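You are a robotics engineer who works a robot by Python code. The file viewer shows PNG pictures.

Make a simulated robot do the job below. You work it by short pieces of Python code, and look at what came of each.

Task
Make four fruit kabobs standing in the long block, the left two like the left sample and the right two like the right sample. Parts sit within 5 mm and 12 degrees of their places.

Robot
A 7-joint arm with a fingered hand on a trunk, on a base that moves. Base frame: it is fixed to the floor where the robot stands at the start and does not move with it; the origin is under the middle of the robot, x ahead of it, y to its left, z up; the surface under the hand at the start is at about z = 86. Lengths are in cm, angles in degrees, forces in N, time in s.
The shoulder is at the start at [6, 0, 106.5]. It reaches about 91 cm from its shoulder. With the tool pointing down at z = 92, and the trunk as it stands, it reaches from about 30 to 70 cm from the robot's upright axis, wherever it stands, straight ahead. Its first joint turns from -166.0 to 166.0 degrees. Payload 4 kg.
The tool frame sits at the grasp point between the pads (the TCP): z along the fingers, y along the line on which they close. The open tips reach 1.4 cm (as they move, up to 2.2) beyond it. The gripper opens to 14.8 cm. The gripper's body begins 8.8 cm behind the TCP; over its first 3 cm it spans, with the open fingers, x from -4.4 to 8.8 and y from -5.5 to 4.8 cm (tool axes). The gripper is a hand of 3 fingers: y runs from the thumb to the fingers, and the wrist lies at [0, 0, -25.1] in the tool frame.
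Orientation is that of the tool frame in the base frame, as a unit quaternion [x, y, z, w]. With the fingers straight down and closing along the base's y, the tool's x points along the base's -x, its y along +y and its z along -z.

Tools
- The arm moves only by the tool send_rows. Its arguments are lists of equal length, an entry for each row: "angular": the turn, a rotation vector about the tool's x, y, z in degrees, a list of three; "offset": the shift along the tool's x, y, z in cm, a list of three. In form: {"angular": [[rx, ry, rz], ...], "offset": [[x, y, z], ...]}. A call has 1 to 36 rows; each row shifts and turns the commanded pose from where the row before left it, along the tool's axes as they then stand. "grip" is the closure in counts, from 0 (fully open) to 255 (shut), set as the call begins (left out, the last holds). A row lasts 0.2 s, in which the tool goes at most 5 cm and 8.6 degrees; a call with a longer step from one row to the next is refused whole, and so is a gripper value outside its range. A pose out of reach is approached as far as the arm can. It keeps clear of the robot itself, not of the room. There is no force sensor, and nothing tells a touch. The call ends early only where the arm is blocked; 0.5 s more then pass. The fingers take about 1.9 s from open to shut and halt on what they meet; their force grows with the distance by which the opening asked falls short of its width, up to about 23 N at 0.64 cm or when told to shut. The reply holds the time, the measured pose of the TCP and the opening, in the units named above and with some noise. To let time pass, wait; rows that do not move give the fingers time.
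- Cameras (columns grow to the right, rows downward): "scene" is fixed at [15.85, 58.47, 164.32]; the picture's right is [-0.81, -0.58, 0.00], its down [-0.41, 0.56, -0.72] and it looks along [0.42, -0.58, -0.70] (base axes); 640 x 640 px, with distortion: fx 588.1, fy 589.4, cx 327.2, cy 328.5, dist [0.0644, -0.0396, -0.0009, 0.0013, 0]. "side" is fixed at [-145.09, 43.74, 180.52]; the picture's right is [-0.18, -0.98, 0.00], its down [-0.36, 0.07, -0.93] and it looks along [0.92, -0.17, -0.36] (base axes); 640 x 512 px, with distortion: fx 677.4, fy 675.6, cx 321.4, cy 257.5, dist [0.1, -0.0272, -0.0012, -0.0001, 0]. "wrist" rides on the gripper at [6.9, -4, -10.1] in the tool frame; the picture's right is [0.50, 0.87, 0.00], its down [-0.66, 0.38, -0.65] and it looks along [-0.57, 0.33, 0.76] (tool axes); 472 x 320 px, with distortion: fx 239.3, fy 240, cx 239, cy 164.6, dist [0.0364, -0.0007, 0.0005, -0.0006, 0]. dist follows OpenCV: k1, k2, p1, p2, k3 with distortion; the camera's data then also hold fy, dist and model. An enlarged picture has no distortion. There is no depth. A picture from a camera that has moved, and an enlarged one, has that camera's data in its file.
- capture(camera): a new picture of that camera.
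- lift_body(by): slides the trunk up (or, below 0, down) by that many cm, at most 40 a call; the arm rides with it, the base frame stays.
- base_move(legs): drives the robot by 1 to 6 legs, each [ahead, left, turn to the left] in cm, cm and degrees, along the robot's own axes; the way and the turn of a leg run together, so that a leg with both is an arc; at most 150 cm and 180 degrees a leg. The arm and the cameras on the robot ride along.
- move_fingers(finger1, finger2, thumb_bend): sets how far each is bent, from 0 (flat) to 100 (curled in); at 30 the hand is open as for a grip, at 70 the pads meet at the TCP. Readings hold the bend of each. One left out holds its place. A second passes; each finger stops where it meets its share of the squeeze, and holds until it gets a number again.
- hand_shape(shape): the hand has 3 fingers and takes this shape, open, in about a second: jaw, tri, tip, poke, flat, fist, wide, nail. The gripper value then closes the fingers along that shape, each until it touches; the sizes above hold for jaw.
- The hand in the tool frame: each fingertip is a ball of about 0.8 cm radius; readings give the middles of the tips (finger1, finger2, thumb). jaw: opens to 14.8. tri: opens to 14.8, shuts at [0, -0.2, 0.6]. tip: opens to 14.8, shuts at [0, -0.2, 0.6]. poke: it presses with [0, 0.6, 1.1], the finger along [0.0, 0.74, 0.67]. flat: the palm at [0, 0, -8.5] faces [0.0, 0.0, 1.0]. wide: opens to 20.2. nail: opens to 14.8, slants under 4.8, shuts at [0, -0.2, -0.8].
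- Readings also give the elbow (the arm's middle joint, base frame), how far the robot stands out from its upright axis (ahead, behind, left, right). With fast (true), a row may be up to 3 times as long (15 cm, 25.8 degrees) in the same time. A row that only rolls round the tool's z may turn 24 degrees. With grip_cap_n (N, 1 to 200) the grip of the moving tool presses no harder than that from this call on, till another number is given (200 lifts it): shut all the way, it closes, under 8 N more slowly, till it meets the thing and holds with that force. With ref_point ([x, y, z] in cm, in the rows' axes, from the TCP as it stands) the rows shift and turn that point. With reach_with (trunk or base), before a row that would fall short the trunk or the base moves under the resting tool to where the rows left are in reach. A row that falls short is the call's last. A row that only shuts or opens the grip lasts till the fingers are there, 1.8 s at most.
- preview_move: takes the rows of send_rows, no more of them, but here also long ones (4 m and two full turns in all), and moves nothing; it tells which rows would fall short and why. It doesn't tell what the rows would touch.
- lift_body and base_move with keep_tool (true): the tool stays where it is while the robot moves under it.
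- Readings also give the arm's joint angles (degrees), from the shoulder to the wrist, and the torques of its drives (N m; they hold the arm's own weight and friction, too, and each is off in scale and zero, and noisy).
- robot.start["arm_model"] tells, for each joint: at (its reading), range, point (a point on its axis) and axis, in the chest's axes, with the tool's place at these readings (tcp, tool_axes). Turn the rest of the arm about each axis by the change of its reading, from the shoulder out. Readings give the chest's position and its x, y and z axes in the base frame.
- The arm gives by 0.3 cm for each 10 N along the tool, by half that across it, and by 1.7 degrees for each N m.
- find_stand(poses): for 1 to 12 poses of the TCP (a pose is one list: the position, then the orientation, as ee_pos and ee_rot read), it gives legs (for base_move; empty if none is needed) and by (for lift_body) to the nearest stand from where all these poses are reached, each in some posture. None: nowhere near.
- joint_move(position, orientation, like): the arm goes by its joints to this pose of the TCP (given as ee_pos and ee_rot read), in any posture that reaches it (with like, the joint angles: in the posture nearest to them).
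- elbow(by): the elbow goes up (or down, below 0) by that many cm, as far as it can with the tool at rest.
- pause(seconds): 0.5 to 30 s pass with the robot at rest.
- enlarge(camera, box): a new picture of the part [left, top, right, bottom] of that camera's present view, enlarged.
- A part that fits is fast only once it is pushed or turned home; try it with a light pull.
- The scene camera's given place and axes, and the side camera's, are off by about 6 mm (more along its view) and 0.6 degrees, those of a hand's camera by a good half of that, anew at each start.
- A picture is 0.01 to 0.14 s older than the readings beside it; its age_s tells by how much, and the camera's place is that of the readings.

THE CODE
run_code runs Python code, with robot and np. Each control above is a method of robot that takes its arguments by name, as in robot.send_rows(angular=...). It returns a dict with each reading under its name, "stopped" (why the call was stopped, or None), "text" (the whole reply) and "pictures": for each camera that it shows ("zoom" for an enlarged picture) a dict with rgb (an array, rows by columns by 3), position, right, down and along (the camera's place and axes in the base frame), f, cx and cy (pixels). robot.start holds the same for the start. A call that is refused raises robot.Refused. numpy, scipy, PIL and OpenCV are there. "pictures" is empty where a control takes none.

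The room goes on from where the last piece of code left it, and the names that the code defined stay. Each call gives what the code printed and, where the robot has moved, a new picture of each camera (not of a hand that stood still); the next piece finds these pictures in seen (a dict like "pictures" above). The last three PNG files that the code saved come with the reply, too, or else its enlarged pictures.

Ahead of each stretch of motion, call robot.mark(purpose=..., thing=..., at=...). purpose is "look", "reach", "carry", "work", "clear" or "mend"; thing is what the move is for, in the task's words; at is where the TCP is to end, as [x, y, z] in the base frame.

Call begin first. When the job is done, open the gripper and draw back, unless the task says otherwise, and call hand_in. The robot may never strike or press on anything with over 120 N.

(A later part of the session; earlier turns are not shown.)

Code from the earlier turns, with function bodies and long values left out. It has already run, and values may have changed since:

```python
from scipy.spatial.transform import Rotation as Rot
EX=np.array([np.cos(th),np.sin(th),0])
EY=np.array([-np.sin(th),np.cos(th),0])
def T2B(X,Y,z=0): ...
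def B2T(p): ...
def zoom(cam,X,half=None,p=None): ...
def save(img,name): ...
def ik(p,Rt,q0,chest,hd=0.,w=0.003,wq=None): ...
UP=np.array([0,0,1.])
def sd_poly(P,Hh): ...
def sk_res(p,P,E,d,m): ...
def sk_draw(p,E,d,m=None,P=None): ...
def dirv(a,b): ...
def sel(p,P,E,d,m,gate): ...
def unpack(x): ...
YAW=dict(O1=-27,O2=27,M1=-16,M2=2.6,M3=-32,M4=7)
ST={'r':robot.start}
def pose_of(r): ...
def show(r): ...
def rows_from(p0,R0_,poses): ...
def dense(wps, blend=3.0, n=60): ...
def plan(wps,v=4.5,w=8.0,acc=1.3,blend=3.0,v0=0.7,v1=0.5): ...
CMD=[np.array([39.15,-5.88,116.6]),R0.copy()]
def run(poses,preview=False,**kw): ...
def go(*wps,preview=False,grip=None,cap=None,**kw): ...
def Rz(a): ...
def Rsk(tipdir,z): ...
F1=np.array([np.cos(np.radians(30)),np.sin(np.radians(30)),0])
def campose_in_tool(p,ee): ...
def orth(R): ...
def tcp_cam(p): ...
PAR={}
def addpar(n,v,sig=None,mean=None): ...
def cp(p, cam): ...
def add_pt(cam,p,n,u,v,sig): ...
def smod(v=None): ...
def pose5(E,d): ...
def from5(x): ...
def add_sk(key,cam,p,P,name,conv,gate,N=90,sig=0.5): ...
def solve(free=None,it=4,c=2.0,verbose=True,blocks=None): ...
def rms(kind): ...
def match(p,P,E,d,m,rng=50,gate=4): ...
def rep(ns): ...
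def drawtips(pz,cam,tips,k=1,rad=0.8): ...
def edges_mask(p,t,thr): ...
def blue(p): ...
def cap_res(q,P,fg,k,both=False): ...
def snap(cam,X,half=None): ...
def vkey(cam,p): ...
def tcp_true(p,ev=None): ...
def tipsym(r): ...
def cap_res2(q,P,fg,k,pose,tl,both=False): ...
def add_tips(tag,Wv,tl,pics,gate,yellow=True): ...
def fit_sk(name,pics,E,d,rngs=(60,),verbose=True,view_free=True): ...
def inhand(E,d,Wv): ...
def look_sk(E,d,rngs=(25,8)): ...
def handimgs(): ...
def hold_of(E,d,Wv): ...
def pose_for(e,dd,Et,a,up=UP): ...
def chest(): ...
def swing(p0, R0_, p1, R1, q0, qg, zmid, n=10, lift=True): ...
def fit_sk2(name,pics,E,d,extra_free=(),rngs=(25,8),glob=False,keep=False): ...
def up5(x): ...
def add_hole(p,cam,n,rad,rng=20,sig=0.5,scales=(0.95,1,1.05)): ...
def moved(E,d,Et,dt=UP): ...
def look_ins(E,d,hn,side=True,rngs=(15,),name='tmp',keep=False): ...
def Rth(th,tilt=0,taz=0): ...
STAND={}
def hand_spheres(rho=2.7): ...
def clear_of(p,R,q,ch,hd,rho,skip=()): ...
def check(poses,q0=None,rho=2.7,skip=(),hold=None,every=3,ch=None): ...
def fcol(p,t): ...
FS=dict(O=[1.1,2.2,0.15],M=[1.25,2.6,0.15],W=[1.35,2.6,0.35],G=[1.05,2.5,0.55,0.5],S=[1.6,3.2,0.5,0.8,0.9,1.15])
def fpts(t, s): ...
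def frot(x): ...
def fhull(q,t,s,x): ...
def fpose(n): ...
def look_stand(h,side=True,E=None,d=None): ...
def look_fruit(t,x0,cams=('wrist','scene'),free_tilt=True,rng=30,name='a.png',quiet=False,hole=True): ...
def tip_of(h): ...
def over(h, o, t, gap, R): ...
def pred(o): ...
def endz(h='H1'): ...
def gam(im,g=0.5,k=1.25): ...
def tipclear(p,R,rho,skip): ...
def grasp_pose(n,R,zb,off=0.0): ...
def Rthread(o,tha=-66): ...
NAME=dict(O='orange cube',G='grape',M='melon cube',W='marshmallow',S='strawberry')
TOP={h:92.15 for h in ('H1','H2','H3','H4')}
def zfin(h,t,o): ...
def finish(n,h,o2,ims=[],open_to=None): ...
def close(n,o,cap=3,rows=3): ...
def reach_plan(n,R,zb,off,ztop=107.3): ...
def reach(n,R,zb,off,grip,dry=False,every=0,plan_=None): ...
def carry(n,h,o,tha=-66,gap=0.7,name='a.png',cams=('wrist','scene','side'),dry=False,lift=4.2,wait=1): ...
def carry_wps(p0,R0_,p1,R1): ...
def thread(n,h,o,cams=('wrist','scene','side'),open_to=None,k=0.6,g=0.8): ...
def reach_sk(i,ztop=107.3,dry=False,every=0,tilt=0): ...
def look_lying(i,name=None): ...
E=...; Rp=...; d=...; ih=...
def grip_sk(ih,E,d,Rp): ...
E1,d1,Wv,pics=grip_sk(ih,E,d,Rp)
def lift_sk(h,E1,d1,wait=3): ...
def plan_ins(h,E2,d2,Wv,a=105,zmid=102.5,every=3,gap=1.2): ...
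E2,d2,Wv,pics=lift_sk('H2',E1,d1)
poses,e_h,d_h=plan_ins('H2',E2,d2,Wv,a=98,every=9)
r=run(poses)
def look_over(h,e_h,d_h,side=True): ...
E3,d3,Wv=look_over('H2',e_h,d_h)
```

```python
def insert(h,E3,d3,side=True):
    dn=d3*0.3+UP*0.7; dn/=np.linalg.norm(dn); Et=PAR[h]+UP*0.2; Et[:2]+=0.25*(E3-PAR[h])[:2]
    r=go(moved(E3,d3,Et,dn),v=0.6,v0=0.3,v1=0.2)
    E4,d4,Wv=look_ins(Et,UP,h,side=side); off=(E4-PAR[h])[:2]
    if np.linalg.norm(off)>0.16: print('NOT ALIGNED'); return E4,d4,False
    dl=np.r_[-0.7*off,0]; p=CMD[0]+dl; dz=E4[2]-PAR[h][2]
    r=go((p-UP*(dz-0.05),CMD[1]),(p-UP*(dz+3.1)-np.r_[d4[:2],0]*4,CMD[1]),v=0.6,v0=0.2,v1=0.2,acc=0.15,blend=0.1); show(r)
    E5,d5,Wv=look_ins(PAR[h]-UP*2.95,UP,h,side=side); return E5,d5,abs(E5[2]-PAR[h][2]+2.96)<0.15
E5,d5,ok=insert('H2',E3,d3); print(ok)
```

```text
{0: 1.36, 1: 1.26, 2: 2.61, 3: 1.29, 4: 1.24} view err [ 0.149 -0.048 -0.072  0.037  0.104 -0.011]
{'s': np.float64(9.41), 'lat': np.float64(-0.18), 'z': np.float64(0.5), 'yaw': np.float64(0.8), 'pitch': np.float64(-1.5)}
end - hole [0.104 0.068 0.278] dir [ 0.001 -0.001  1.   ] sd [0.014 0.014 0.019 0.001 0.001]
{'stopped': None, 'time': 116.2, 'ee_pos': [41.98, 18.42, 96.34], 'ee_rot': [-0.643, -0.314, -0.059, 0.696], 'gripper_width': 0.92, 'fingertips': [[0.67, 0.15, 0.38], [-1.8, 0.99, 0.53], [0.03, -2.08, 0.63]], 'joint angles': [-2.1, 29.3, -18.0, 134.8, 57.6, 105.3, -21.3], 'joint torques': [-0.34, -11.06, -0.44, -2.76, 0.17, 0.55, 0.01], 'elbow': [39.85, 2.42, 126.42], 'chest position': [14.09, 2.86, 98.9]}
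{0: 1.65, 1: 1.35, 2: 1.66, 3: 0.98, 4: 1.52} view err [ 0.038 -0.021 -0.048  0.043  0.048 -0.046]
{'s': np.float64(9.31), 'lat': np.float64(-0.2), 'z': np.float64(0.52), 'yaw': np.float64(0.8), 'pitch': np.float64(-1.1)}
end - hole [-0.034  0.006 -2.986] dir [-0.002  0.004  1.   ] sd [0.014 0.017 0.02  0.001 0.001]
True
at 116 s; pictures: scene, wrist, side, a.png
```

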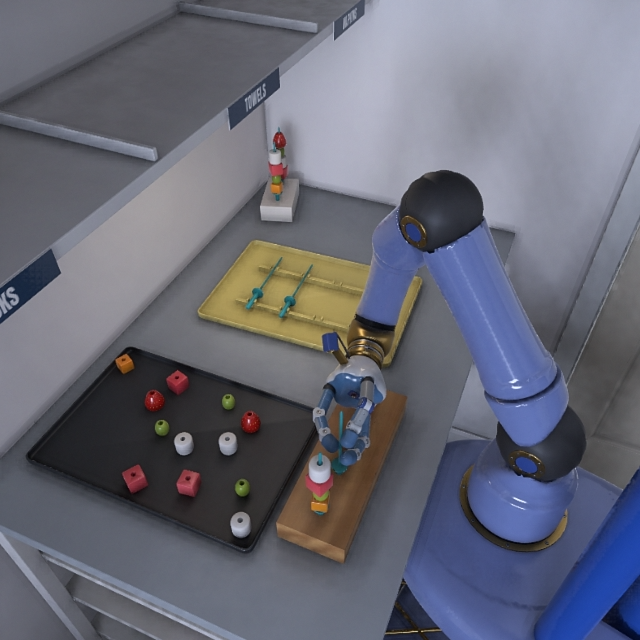

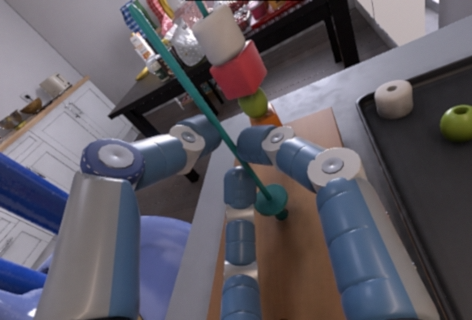

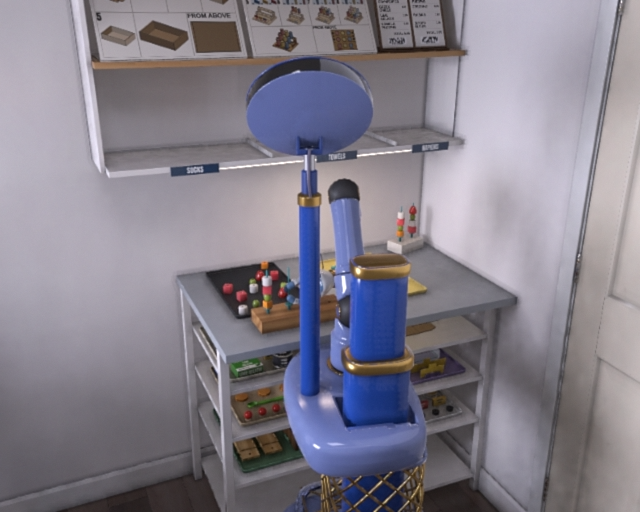

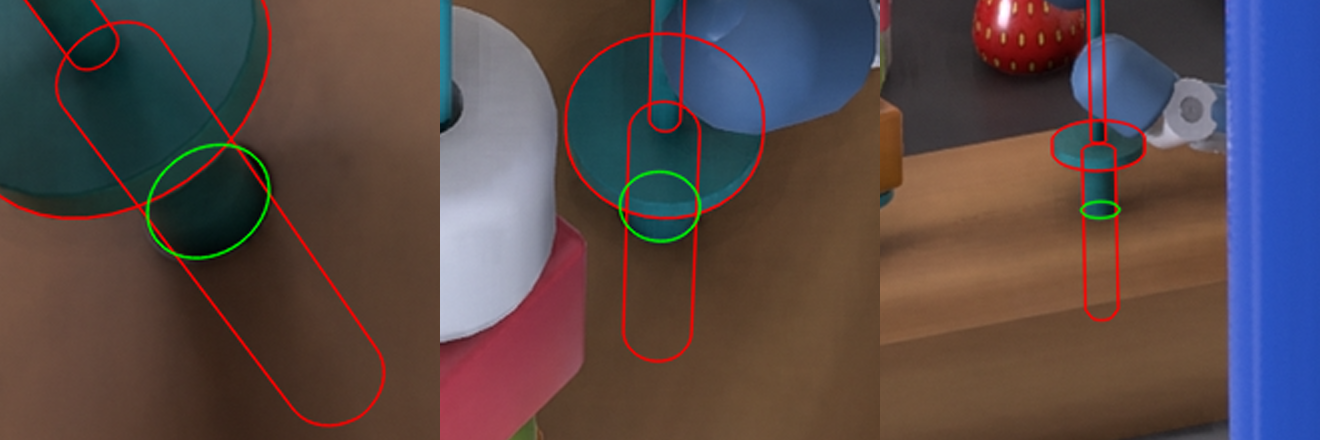

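```python
def leave_plan(n,R,zb,off):
    pA,RA=CMD[0].copy(),CMD[1].copy(); pg=grasp_pose(n,R,zb,off); b=B2T(pg)
    pB=pA-RA@F1*0.4+UP*0.9; pC=pB-RA[:,2]*4+UP*1.5; a=B2T(pC)
    if b[0]>66: m=T2B(62.5,a[1]+(b[1]-a[1])*(62.5-a[0])/(b[0]-a[0]),96.5)
    else: m=pg+UP*7
    ch,hd=chest(); qg,_=ik(m,R,np.array([-15,15,0,100,0,60,-100.]),ch,hd,wq=np.array([.1,.1,3,.1,.1,.1,.1]))
    W_,qa,qb,e=swing(pC,RA,m,R,ST['r']['joint angles'],qg,100.5)
    W_=[(p-EY*2.5*np.sin(np.pi*(i+1)/10)+EX*1.0*np.sin(np.pi*(i+1)/10),R_) for i,(p,R_) in enumerate(W_)]
    u=(pg-m)*[1,1,0]; u/=max(np.linalg.norm(u),1e-6)
    W=[(pA+UP*0.35,RA),(pB,RA),(pC,RA)]+W_+[(m,R)]+([(pg-u*1.5+UP*5.2,R)] if b[0]>66 else [])+[(pg+UP*4,R),(pg,R)]
    return pg,plan(W,blend=1.5,v0=0.3,v1=0.3,acc=1.1)
def leave(h,n,R,zb,off,grip,dry=False,every=0):
    STAND[h]=0.3; pg,poses=leave_plan(n,R,zb,off); pA,RA=CMD[0].copy(),CMD[1].copy(); rho=0.8+7.4*(1-grip/255)+0.05
    print('tips clear',tipclear(pg,R,rho,n)); q=check(poses,rho=rho,every=every); print(q.round(0))
    tx=run(poses[:36],preview=True)['text']
    if dry or not tx.startswith('every row'): print(tx); return
    robot.mark(purpose='clear',thing='skewer',at=poses[2][0].tolist())
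    r=run([(pA+UP*0.2,RA),(pA+UP*0.35,RA),(pA+UP*0.35,RA)]+poses[:2],grip=178)
    if r['stopped']: return
    robot.mark(purpose='reach',thing=NAME[n[0]],at=pg.tolist())
    r=run(poses[2:],grip=grip); show(r)
    o=look_fruit(n[0],fpose(n),free_tilt=False,name='b.png'); print('true-target',o['tcp'][0]-pg,'fruit-known',o['x'][:3]-PAR[n]); o['pg']=pg; o['off']=off
    return o
RO=Rth(YAW['O1']-45,12,3)
leave('H2','O1',RO,87.9,0.16,190,dry=True,every=2)
```

```text
tips clear [(0.09, 'floor'), (0.09, 'back'), (0.24, 'right')]
0 [44.8  7.8 97.3] skewers 0.4 block 1.5 shelf 23.7 low 91.6  [ -1.  27. -18. 135.  57. 106. -20.] 0.0
2 [45.4  4.1 99.1] skewers 3.1 block 3.2 shelf 23.8 low 93.3  [  4.  26. -18. 129.  52. 110. -18.] 0.0
4 [46.   3.6 99.8] skewers 3.6 block 4.2 shelf 21.9 low 94.3  [  0.  22. -18. 123.  47. 109. -22.] 0.0
6 [ 46.8   2.9 100.3] skewers 4.5 block 5.1 shelf 18.6 low 95.2  [ -3.  20. -18. 117.  42. 108. -27.] 0.0
8 [ 47.9   2.1 100.5] skewers 5.1 block 6.1 shelf 14.5 low 96.1  [ -6.  19. -18. 111.  37. 106. -35.] 0.0
10 [ 49.1   1.3 100.6] skewers 5.8 block 6.9 shelf 10.8 low 96.7  [-10.  17. -18. 106.  32. 104. -43.] 0.0
12 [ 50.6   0.7 100.5] skewers 6.7 block 7.7 shelf 7.8 low 97.2  [-13.  16. -18. 102.  27. 101. -51.] 0.0
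14 [ 52.2   0.3 100.3] skewers 7.5 block 8.8 shelf 5.6 low 97.4  [-17.  15. -18. 100.  23.  97. -60.] 0.0
16 [54.   0.2 99.9] skewers 8.2 block 8.6 shelf 4.5 low 97.4  [-20.  13. -18.  99.  18.  91. -69.] 0.0
18 [56.   0.4 99.3] skewers 8.5 block 9.0 shelf 4.3 low 97.3  [-24.  11. -18. 100.  14.  84. -78.] 0.0
20 [58.   0.8 98.7] skewers 9.1 block 9.7 shelf 4.9 low 96.8  [-28.   9. -18. 102.  10.  75. -86.] 0.0
22 [60.   1.6 97.8] skewers 9.9 block 9.9 shelf 6.3 low 96.2  [-32.   7. -18. 105.   6.  66. -94.] 0.0
24 [62.1  2.8 96.7] skewers 11.0 block 9.9 shelf 8.4 low 94.8  [ -36.    6.  -18.  110.    2.   54. -102.] 0.0
26 [69.9  2.6 95.6] skewers 16.1 block 15.5 shelf 4.7 low 93.6  [ -33.   18.  -18.   96.    7.   54. -109.] 0.0
28 [78.6  2.  94.6] skewers 11.4 block 15.4 shelf 4.1 low 92.6  [ -28.   34.  -18.   74.   12.   61. -112.] 0.0
30 [86.8  1.4 93.4] skewers 5.1 block 12.1 shelf 6.1 low 91.4  [ -22.   53.  -18.   41.   16.   75. -111.] 0.0
32 [88.3  1.3 89.3] skewers 3.7 block 10.9 shelf 10.1 low 87.2  [ -22.   58.  -18.   39.   17.   72. -112.] 0.0
33 [88.3  1.3 88.5] skewers 3.7 block 10.9 shelf 10.5 low 86.4  [ -22.   59.  -18.   40.   17.   71. -112.] 0.0
n 34 min clear: skewers 0.4 block 1.5 shelf 4.1 low 86.4 ik err 0.00
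[ -22.   59.  -18.   40.   17.   71. -112.]
every row is in reach
fingertips at the last pose, as now bent (base frame): [[85.2, 21.4, 88.0], [86.8, 23.3, 88.2], [87.0, 19.8, 88.0]]
at 116 s; pictures: scene, wrist, side
```

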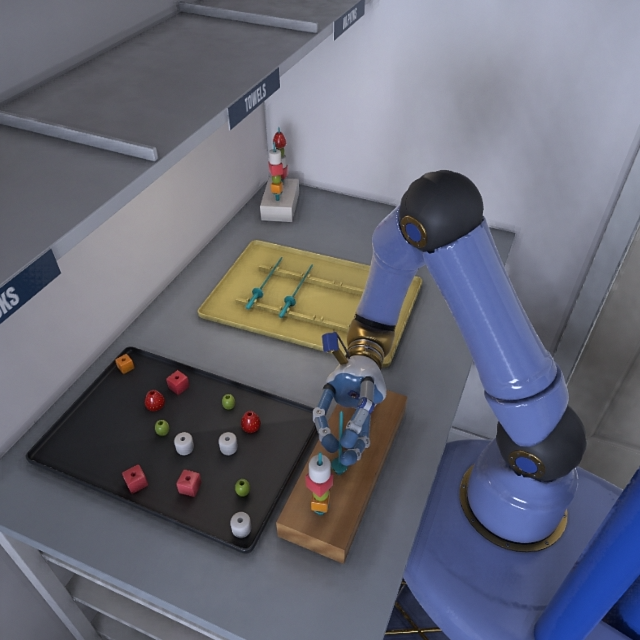

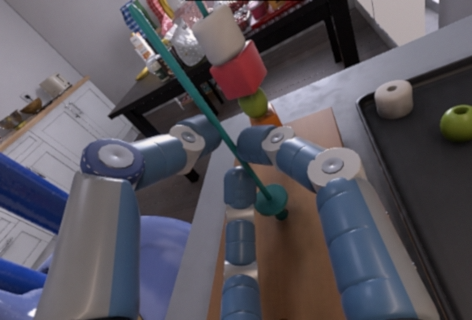

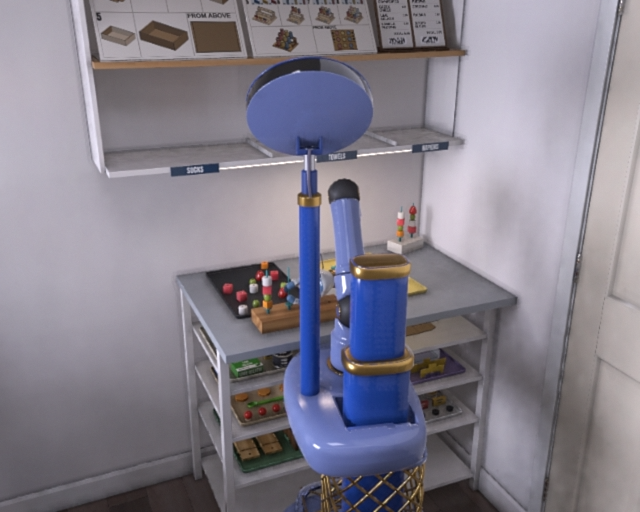

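```python
o=leave('H2','O1',RO,87.92,0.16,190)
```

```text
tips clear [(0.11, 'floor'), (0.11, 'back'), (0.25, 'right')]
n 34 min clear: skewers 0.4 block 1.5 shelf 4.0 low 86.4 ik err 0.00
[ -22.   59.  -18.   40.   17.   71. -112.]
{'stopped': None, 'time': 124.5, 'ee_pos': [85.79, 21.46, 88.51], 'ee_rot': [-0.273, 0.956, 0.0, 0.104], 'gripper_width': 3.75, 'fingertips': [[2.35, 1.37, 0.58], [-2.26, 1.27, 0.63], [-0.03, -2.71, 0.62]], 'joint angles': [-14.1, 58.7, 4.5, 38.5, -4.0, 70.9, -104.8], 'joint torques': [-0.03, -19.76, 0.22, -6.47, -0.07, -0.16, 0.0], 'elbow': [49.55, 10.71, 113.31], 'chest position': [14.08, 2.86, 98.98]}
O top [85.785 21.603 88.524] tilt [-0. -0.] yaw -26.4 in hand [-0.237  0.251 -0.027] [-0.197 -0.056 -0.979] {(0, 'h'): 0.49, (1, 'h'): 0.37, (0,): 0.46, (1,): 0.62} sd [0.042 0.023 0.046] [0.1 0.1]
true-target [ 0.077 -0.189 -0.031] fruit-known [ 0.104 -0.023 -0.069]
at 125 s; pictures: scene, wrist, side, b.png
```

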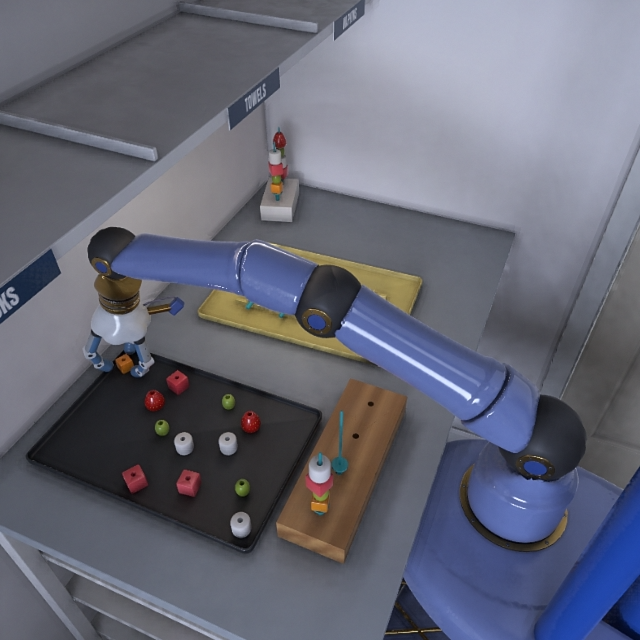

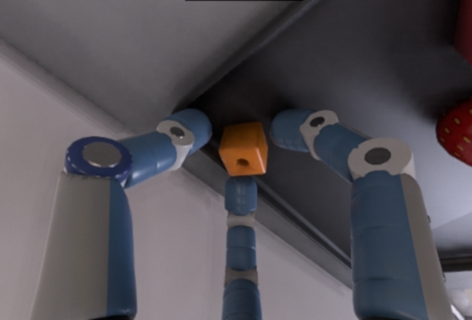

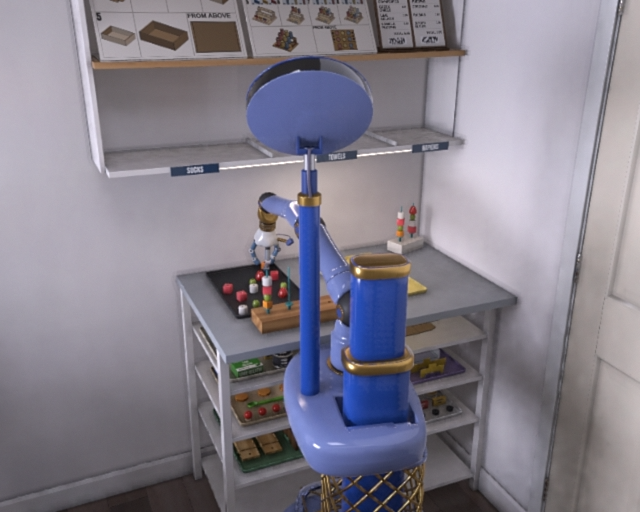

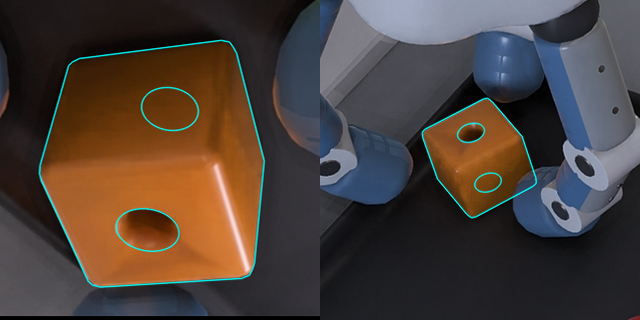

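```python
o=close('O1',o); ims=look_stand('H2'); save(np.hstack([i[:512,160:480] for i in ims]),'b.png')
def low_clear(h,o,t,tha):
    R1=Rthread(o,tha); p1=over(h,o,t,0.7,R1); ch,hd=chest(); out=[]
    q=np.array([-30,-10,5,115,0,70,-85.])
    for z in (104,100,zfin(h,t,o)):
        p=np.r_[p1[:2],z]; q,e=ik(p,R1,q,ch,hd,wq=np.array([.1,.1,3,.1,.1,.1,.1])); out.append(round(clear_of(p,R1,q,ch,hd,2.9,skip=(h,))[0],2))
    return out,q.round(0),round(e,2)
for tha in (-60,-66,-75,-85): print(tha,low_clear('H2',o,'O',tha))
```

```text
{'stopped': None, 'time': 125.8, 'ee_pos': [85.83, 21.42, 88.52], 'ee_rot': [-0.273, 0.956, 0.0, 0.103], 'gripper_width': 2.27, 'fingertips': [[1.65, 1.0, 0.61], [-1.77, 1.0, 0.62], [0.02, -1.86, 0.6]], 'joint angles': [-14.3, 58.9, 4.4, 37.9, -4.0, 71.3, -104.7], 'joint torques': [0.17, -20.35, 0.51, -7.0, -0.06, -0.26, 0.0], 'elbow': [49.72, 10.67, 113.1], 'chest position': [14.1, 2.86, 98.98]}
O top [85.739 21.83  88.602] tilt [ 0.2 -0.9] yaw -22.5 in hand [-0.248  0.309  0.043] [-0.183 -0.049 -0.982] {(0, 'h'): 0.78, (1, 'h'): 0.43, (0,): 0.47, (1,): 0.74} sd [0.044 0.025 0.046] [0.5 0.6]
H2 end-hole [-0.008 -0.034 -2.96 ] dir [-0.001  0.001  1.   ] tip-hole [-0.029 -0.02  14.197] {0: 0.75, 1: 1.07} [0.014 0.016 0.018 0.001 0.001]
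-60 ([np.float64(1.88), np.float64(0.27), np.float64(0.27)], array([-31., -22.,   5., 137.,   1.,  54., -98.]), np.float64(0.0))
-66 ([np.float64(2.11), np.float64(0.7), np.float64(0.7)], array([-32., -21.,   5., 137.,  -1.,  54., -90.]), np.float64(0.0))
-75 ([np.float64(2.5), np.float64(1.38), np.float64(1.28)], array([-34., -21.,   5., 136.,  -4.,  55., -78.]), np.float64(0.0))
-85 ([np.float64(2.95), np.float64(2.17), np.float64(1.83)], array([-36., -20.,   5., 136.,  -6.,  56., -64.]), np.float64(0.0))
at 126 s; pictures: scene, wrist, side, a.png, b.png
```

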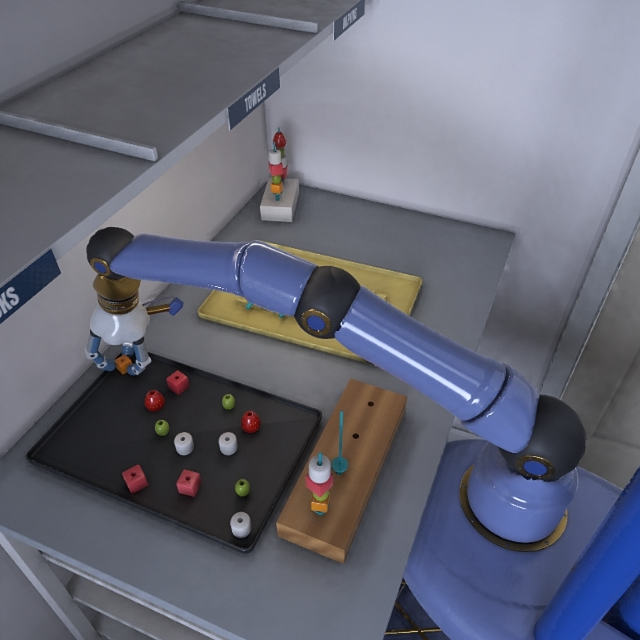

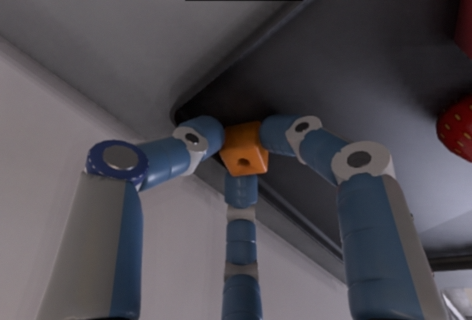

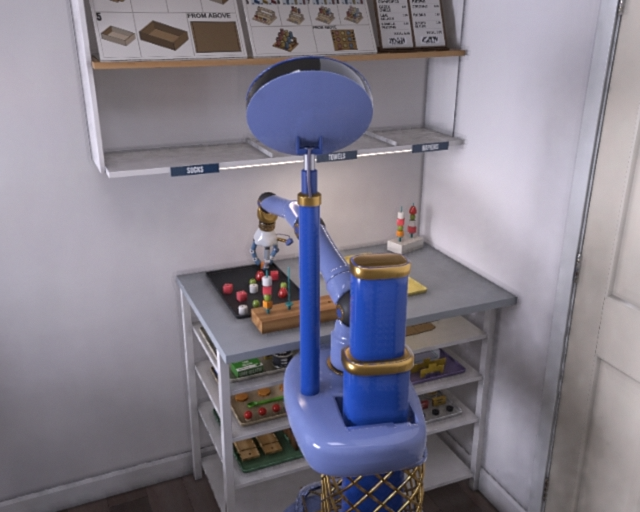

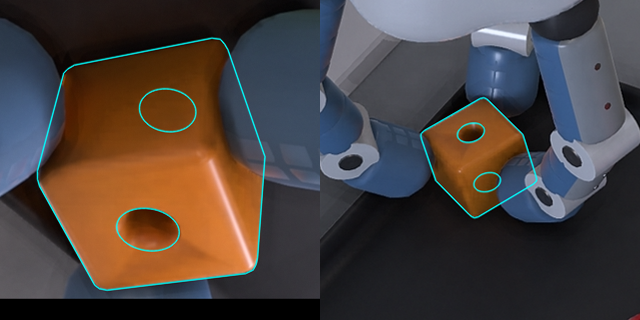

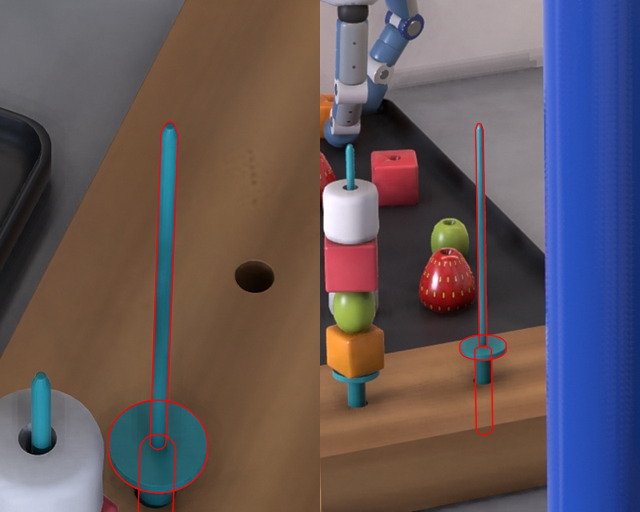

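```python
robot.mark(purpose='carry',thing='orange cube',at=(PAR['H2']+UP*6.5).tolist())
r=run([(CMD[0],CMD[1])]+plan([(CMD[0],CMD[1]),(CMD[0]+UP*3-EX*0.5,CMD[1])],v=1.5,v0=0.3,acc=0.6,v1=1.0)); show(r)
o1=look_fruit('O',pred(o),name='b.png'); dy=np.degrees(Rot.from_matrix(o1['R']@o['R'].T).magnitude()); print('turned',dy)
if np.linalg.norm(o1['top']-o['top'])<0.2 and dy<4: o=carry('O1','H2',o1,tha=-80,lift=1.2,wait=0)
```

```text
{'stopped': None, 'time': 127.1, 'ee_pos': [85.27, 21.65, 91.53], 'ee_rot': [-0.273, 0.956, 0.0, 0.104], 'gripper_width': 2.32, 'fingertips': [[1.69, 0.91, 0.59], [-1.74, 1.01, 0.57], [0.02, -1.86, 0.6]], 'joint angles': [-14.5, 56.9, 4.6, 36.6, -4.1, 74.6, -104.5], 'joint torques': [0.06, -19.93, 0.27, -7.41, -0.06, -0.2, -0.05], 'elbow': [49.47, 10.53, 114.13], 'chest position': [14.11, 2.87, 98.98]}
O top [85.173 21.861 91.511] tilt [ 0.7 -2. ] yaw -22.1 in hand [-0.192  0.293  0.01 ] [-0.163 -0.049 -0.985] {(0, 'h'): 0.45, (1, 'h'): 0.39, (0,): 0.52, (1,): 0.73} sd [0.044 0.025 0.045] [0.5 0.5]
turned 1.2332823802857897
n 15 min clear: skewers 1.7 block 10.0 shelf 4.6 low 90.4 ik err 0.00
{'stopped': None, 'time': 130.4, 'ee_pos': [41.58, 18.45, 107.08], 'ee_rot': [-0.2, 0.976, -0.008, 0.086], 'gripper_width': 2.32, 'fingertips': [[1.69, 0.91, 0.59], [-1.8, 0.99, 0.62], [0.01, -2.03, 0.59]], 'joint angles': [-25.1, -23.1, 10.9, 118.3, -0.5, 75.8, -77.5], 'joint torques': [-0.45, -2.34, -0.76, -7.01, -0.07, -0.22, 0.01], 'elbow': [10.63, -0.89, 131.54], 'chest position': [14.09, 2.87, 98.91]}
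O top [ 41.656  18.799 107.071] tilt [-1.4  0.9] yaw -29.8 in hand [-0.253  0.271 -0.001] [-0.186 -0.033 -0.982] {(0, 'h'): 0.48, (1, 'h'): 0.92, (0,): 0.64, (1,): 1.07, (2,): 1.05} sd [0.012 0.012 0.015] [0.5 0.5]
moved in hand [-0.061 -0.022 -0.012] bottom - tip [-0.07  -0.004  0.558]
at 130 s; pictures: scene, wrist, side, b.png, a.png
```

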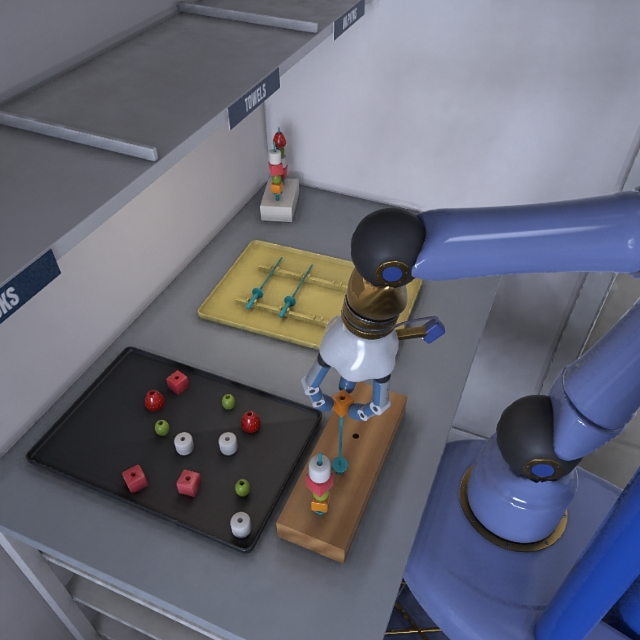

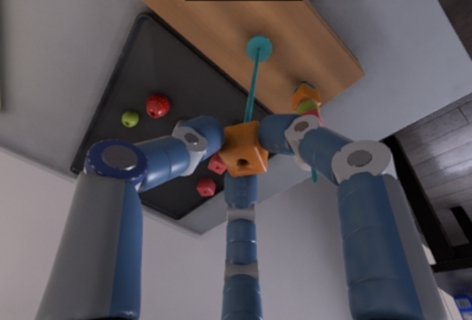

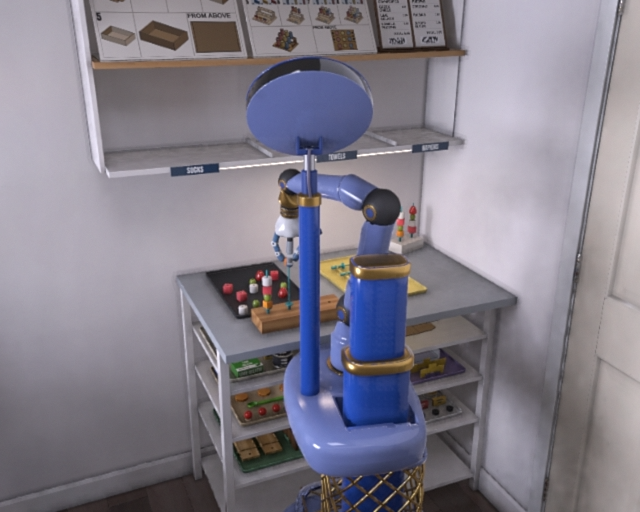

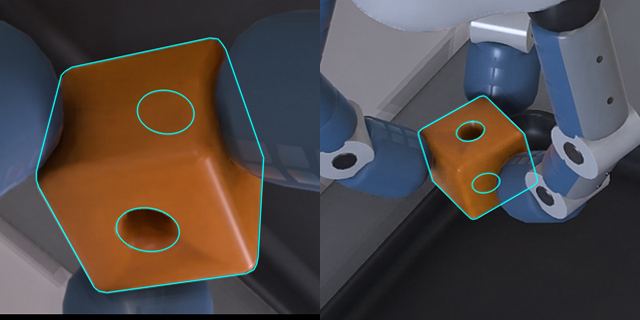

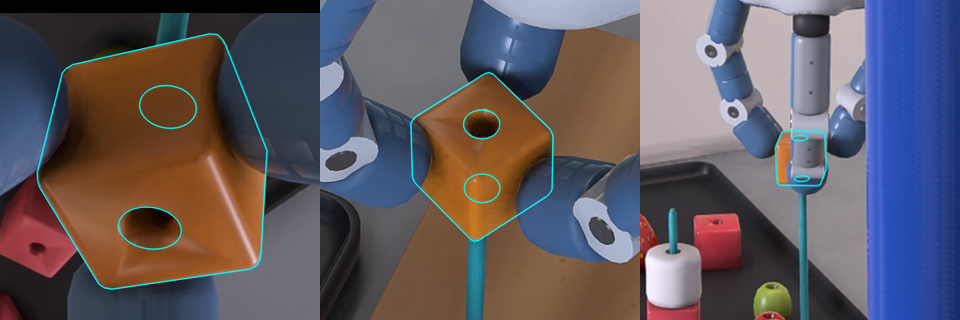

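```python
o2,ok=thread('O1','H2',o,open_to=190); print(ok); STAND['H2']=1.85
```

```text
after 3 cm: slip 0.07 tilt 1.8 top-tip [ 0.194 -0.023] in hand [-0.291  0.244 -0.052] true-cmd [0.063 0.017 0.008] stopped None
{'stopped': None, 'time': 134.6, 'ee_pos': [41.66, 18.51, 96.58], 'ee_rot': [-0.2, 0.975, -0.001, 0.093], 'gripper_width': 3.74, 'fingertips': [[2.31, 1.33, 0.65], [-2.37, 1.25, 0.65], [0.02, -2.68, 0.6]], 'joint angles': [-25.5, -20.8, 11.7, 135.5, -0.5, 55.3, -76.0], 'joint torques': [0.07, -2.34, -0.27, -6.7, -0.13, -0.2, -0.03], 'elbow': [11.88, -0.12, 131.47], 'chest position': [14.09, 2.86, 98.91]}
rests with its top at 94.26 (expected 94.35) off axis [-0.096 -0.094] tilt [-0.32   0.063]
True
at 135 s; pictures: scene, wrist, side, a.png
```

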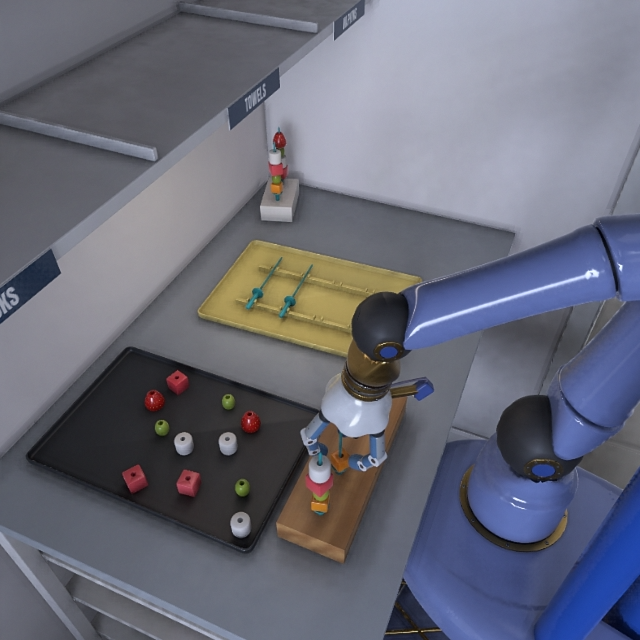

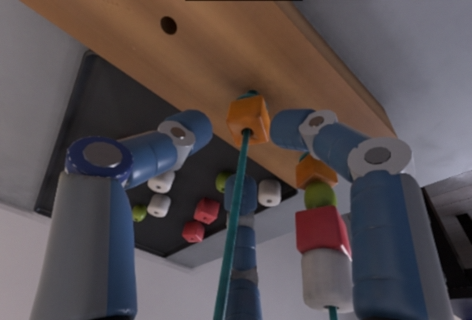

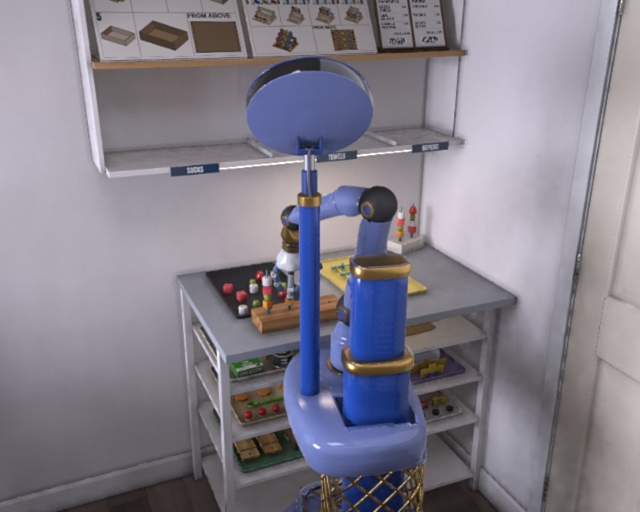

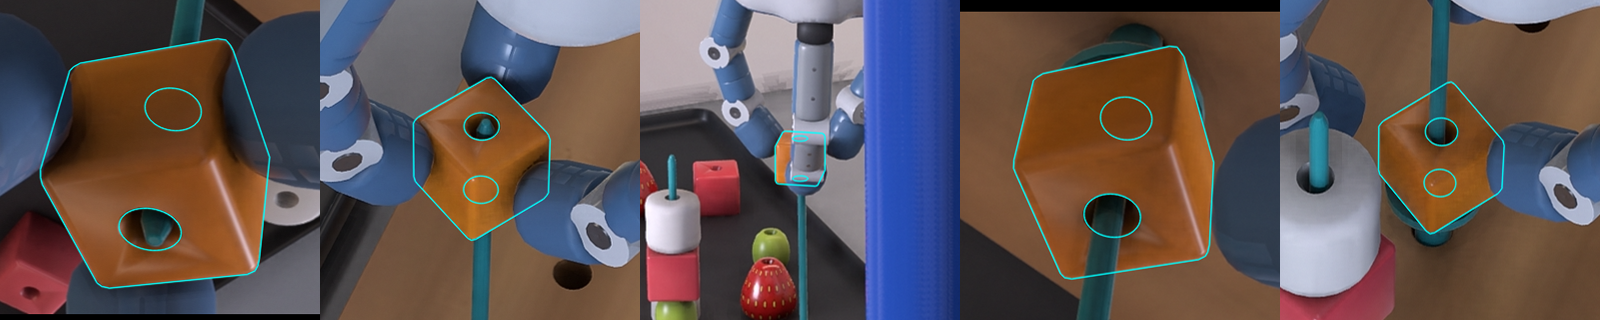

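```python
def best_th(n,zb,off,rho,cands=None,pref=-80,tilt=0,taz=0):
    out=[]
    for a in (cands if cands is not None else range(-130,-30,5)):
        R=Rth(a,tilt,taz); c=[x for x in tipclear(grasp_pose(n,R,zb,off),R,rho,n) if x[1]!='floor']; m=min([x[0] for x in c]+[0.6])
        out.append((round(m-abs(a-pref)*0.004,2),a,m))
    print(sorted(out)[::-1][:3]); return max(out)[1]
TOP['H2']=94.32
a=best_th('G2',87.68,0,2.5); o=reach('G2',Rth(a),87.68,0,194)
if o: o=close('G2',o)
```

```text
[(0.48, -110, 0.6), (0.46, -115, 0.6), (0.44, -120, 0.6)]
tips clear [(0.43, 'floor'), (0.43, 'floor'), (0.43, 'floor')]
n 15 min clear: skewers -0.5 block 5.8 shelf 4.4 low 86.8 ik err 0.00
q [-19.  40.  12.  73.  -8.  68. -52.]
{'stopped': None, 'time': 138.0, 'ee_pos': [70.19, 27.48, 88.32], 'ee_rot': [0.057, 0.998, 0.001, -0.001], 'gripper_width': 3.56, 'fingertips': [[2.14, 1.22, 0.62], [-2.17, 1.33, 0.6], [0.01, -2.63, 0.53]], 'joint angles': [-21.8, 40.5, 7.0, 71.9, -4.8, 67.8, -54.2], 'joint torques': [-0.2, -17.67, 0.5, -6.3, -0.05, -0.11, 0.01], 'elbow': [42.5, 12.31, 122.23], 'chest position': [14.1, 2.87, 98.91]}
G top [70.147 27.393 88.797] tilt [-0.  0.] yaw 0.0 in hand [-0.025 -0.04  -0.602] [ 0.001  0.001 -1.   ] {(0, 'h'): 0.71, (1, 'h'): 1.46, (0,): 0.97, (1,): 1.03} sd [0.039 0.023 0.055] [0.1 0.1]
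true-target [ 0.055  0.013 -0.066] fruit-known [ 0.076 -0.03  -0.083]
{'stopped': None, 'time': 139.6, 'ee_pos': [70.18, 27.49, 88.33], 'ee_rot': [0.057, 0.998, 0.001, 0.0], 'gripper_width': 1.63, 'fingertips': [[1.46, 0.89, 0.64], [-1.4, 0.75, 0.59], [0.07, -1.68, 0.58]], 'joint angles': [-21.8, 40.5, 7.0, 72.0, -4.8, 67.8, -54.2], 'joint torques': [-0.05, -17.32, 0.65, -6.72, -0.01, -0.04, -0.02], 'elbow': [42.5, 12.31, 122.23], 'chest position': [14.1, 2.87, 98.91]}
G top [70.152 27.656 88.84 ] tilt [-0.7  0.1] yaw -0.0 in hand [-0.006  0.222 -0.627] [ 0.     0.014 -1.   ] {(0, 'h'): 0.53, (1, 'h'): 1.7, (0,): 0.94, (1,): 0.98} sd [0.053 0.025 0.059] [0.8 0.8]
at 140 s; pictures: scene, wrist, side, b.png, a.png
```

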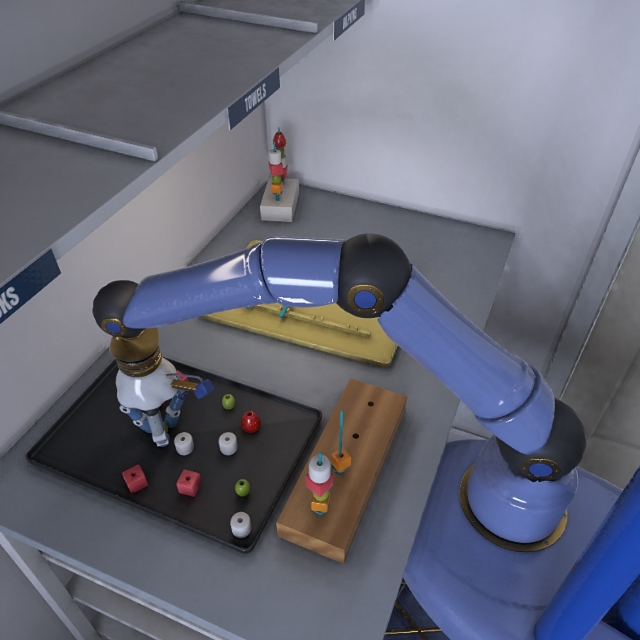

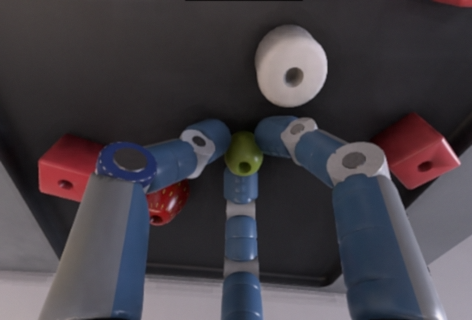

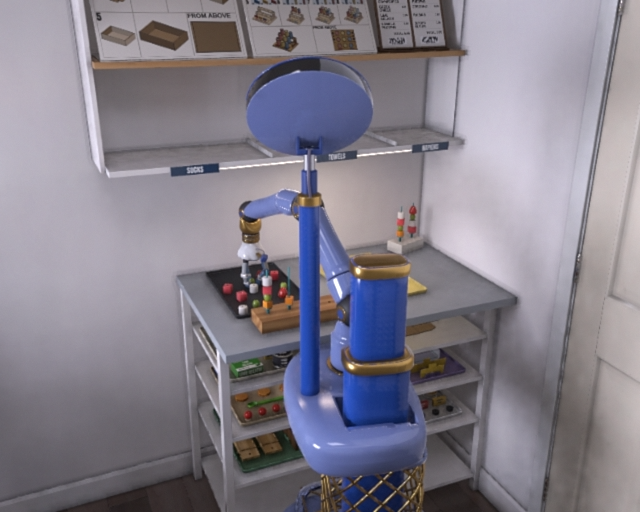

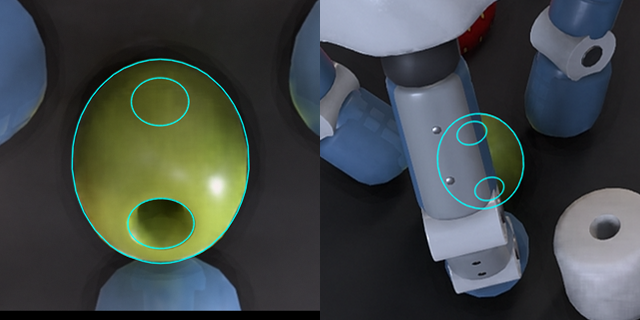

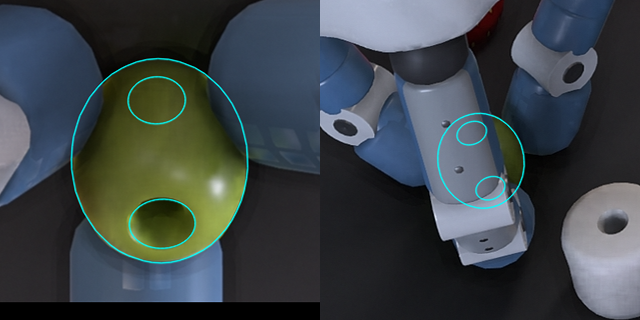

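```python
def place(n,h,o,tha=-78,cams=('wrist','scene','side'),side=True,wait=0,open_to=None):
    t=n[0]; look_stand(h,side=side); print('low clear',low_clear(h,o,t,tha))
    o1=carry(n,h,o,tha=tha,name='b.png',cams=cams,wait=wait)
    if o1 is None: return o,False
    bot=o1['x'][:3]-frot(o1['x'])[:,2]*FS[t][1]; e=bot-tip_of(h)
    if np.linalg.norm(e[:2])>0.45 or not 0.25<e[2]<1.1 or np.degrees(np.linalg.norm(o1['x'][3:5]))>6 or np.linalg.norm(o1['top']-o['top'])>0.35: print('CHECK'); return o1,False
    return thread(n,h,o1,cams=cams,open_to=open_to)
o,ok=place('G2','H2',o); print(ok)
```

```text
H2 end-hole [-0.001 -0.03  -2.973] dir [-0.001 -0.001  1.   ] tip-hole [-0.019 -0.051 14.184] {0: 1.25, 1: 1.26} [0.018 0.019 0.024 0.002 0.002]
low clear ([np.float64(2.59), np.float64(2.2), np.float64(2.2)], array([-29., -13.,   5., 129.,   2.,  64., -82.]), np.float64(0.0))
n 13 min clear: skewers 1.6 block 10.8 shelf 4.7 low 87.7 ik err 0.00
{'stopped': None, 'time': 142.6, 'ee_pos': [42.03, 18.54, 106.79], 'ee_rot': [-0.22, 0.976, 0.008, -0.001], 'gripper_width': 1.58, 'fingertips': [[1.46, 0.89, 0.64], [-1.46, 0.79, 0.67], [0.02, -1.55, 0.63]], 'joint angles': [-18.0, -16.5, 12.8, 113.2, 4.5, 82.7, -85.5], 'joint torques': [0.09, -3.37, -0.46, -7.32, -0.05, 0.04, 0.07], 'elbow': [13.99, 1.62, 132.52], 'chest position': [14.1, 2.86, 98.91]}
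G top [ 41.791  18.713 107.352] tilt [ 1.8 -0.1] yaw 31.8 in hand [-0.094  0.27  -0.58 ] [ 0.014 -0.013 -1.   ] {(0, 'h'): 0.8, (1, 'h'): 1.18, (0,): 1.01, (1,): 1.37, (2,): 0.86} sd [0.016 0.014 0.015] [0.6 0.7]
moved in hand [-0.088  0.048  0.047] bottom - tip [0.097 0.073 0.554]
after 3 cm: slip 0.03 tilt 1.5 top-tip [-0.072 -0.051] in hand [-0.095  0.259 -0.558] true-cmd [-0.062 -0.112  0.016] stopped None
{'stopped': None, 'time': 147.0, 'ee_pos': [41.82, 18.62, 96.54], 'ee_rot': [-0.22, 0.975, -0.002, -0.003], 'gripper_width': 3.5, 'fingertips': [[2.29, 1.34, 0.65], [-2.21, 1.2, 0.72], [0.01, -2.63, 0.54]], 'joint angles': [-18.8, -12.7, 14.7, 128.3, 3.6, 64.6, -83.6], 'joint torques': [0.07, -4.13, -0.32, -6.28, 0.0, -0.02, -0.02], 'elbow': [16.28, 2.18, 132.39], 'chest position': [14.09, 2.86, 98.91]}
rests with its top at 96.78 (expected 96.82) off axis [-0.024  0.036] tilt [-1.457 -0.813]
True
at 147 s; pictures: scene, wrist, side, b.png, a.png
```

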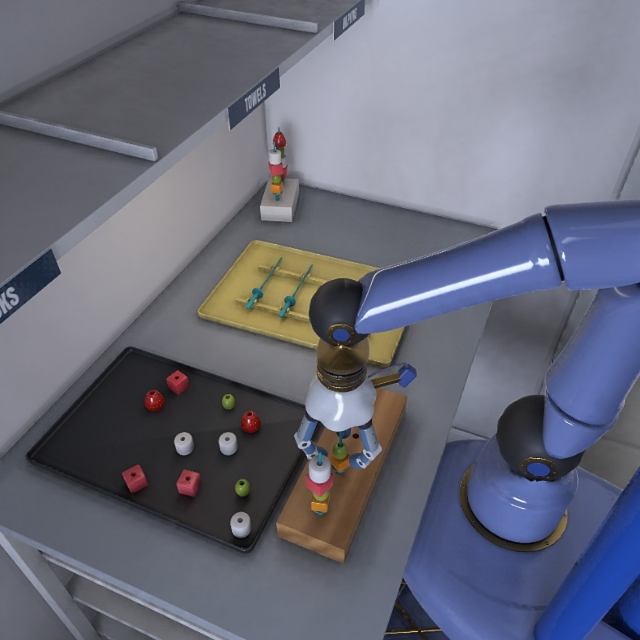

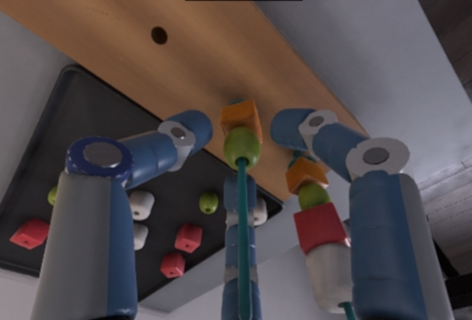

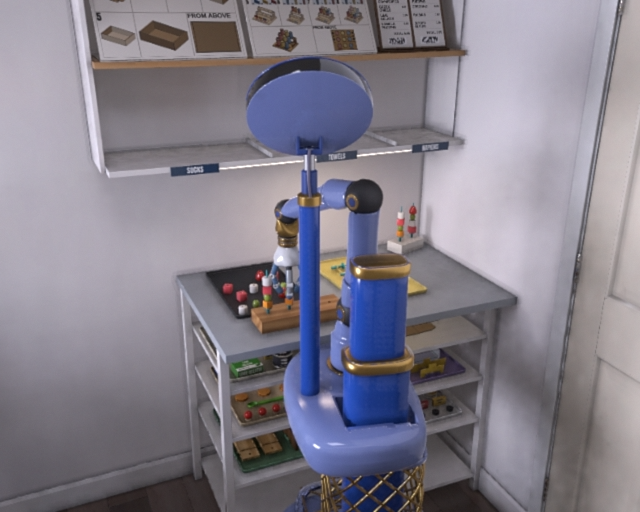

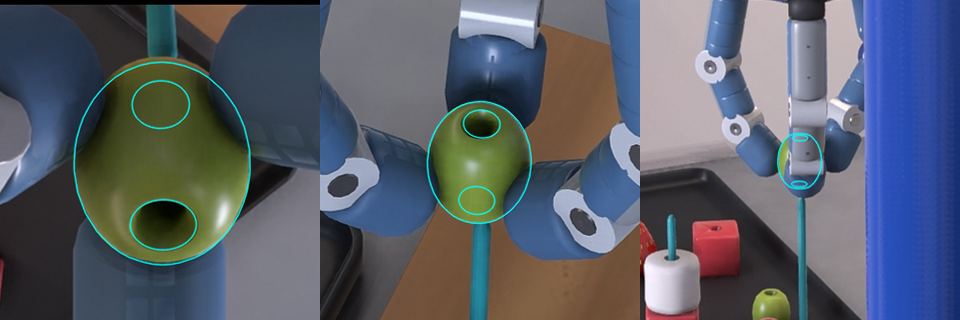

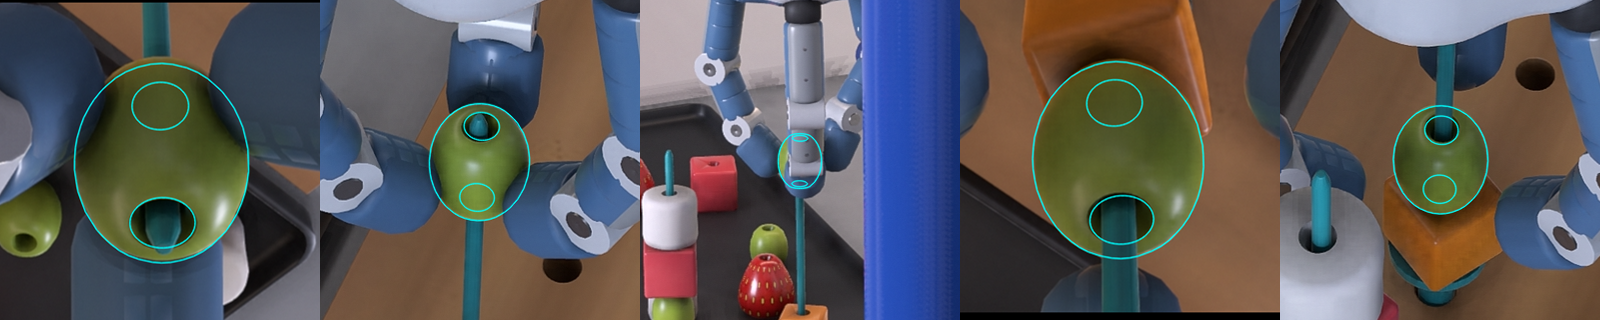

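```python
TOP['H2']=96.78
a=best_th('M1',87.75,0.0,3.0,cands=[YAW['M1']-90,YAW['M1']-45,YAW['M1']]); o=reach('M1',Rth(YAW['M1']-90),87.75,0.0,179)
if o: o=close('M1',o)
```

```text
[(np.float64(0.02), np.float64(-106.36411578622707), 0.13), (np.float64(-0.25), np.float64(-16.364115786227078), 0.0), (np.float64(-1.07), np.float64(-61.364115786227075), -1.0)]
tips clear [(0.5, 'floor'), (0.5, 'floor'), (0.08, 'right')]
n 15 min clear: skewers 0.2 block 6.3 shelf 4.0 low 86.8 ik err 0.00
q [ -8.  44.  15.  67. -11.  70. -64.]
{'stopped': None, 'time': 150.4, 'ee_pos': [74.86, 19.37, 88.47], 'ee_rot': [0.024, 1.0, -0.001, -0.001], 'gripper_width': 4.2, 'fingertips': [[2.62, 1.53, 0.57], [-2.62, 1.47, 0.72], [-0.02, -3.01, 0.56]], 'joint angles': [-13.1, 43.2, 6.3, 66.7, -4.6, 70.4, -67.7], 'joint torques': [0.04, -17.18, 0.46, -7.0, -0.1, -0.05, -0.04], 'elbow': [44.96, 9.06, 121.24], 'chest position': [14.09, 2.86, 98.91]}
M top [74.893 19.339 88.994] tilt [0. 0.] yaw -16.4 in hand [-0.15   0.05  -0.492] [ 0.003 -0.002 -1.   ] {(0, 'h'): 0.5, (1, 'h'): 3.52, (0,): 0.64, (1,): 0.84} sd [0.037 0.025 0.048] [0.1 0.1]
true-target [-0.164 -0.003  0.173] fruit-known [-0.01   0.039  0.02 ]
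{'stopped': None, 'time': 151.7, 'ee_pos': [75.07, 19.24, 88.3], 'ee_rot': [0.024, 1.0, -0.001, 0.0], 'gripper_width': 2.61, 'fingertips': [[1.99, 1.1, 0.59], [-1.86, 0.98, 0.63], [-0.05, -2.01, 0.62]], 'joint angles': [-13.0, 43.6, 6.3, 66.3, -4.6, 70.4, -67.8], 'joint torques': [0.04, -17.8, 0.55, -6.82, -0.03, -0.04, -0.01], 'elbow': [45.03, 9.13, 120.7], 'chest position': [14.1, 2.86, 98.91]}
M top [75.007 19.269 88.969] tilt [-0.1  0.8] yaw -16.6 in hand [ 0.005  0.024 -0.711] [-0.013  0.004 -1.   ] {(0, 'h'): 0.31, (1, 'h'): 2.74, (0,): 0.51, (1,): 0.87} sd [0.04  0.025 0.048] [0.4 0.5]
at 152 s; pictures: scene, wrist, side, b.png, a.png
```

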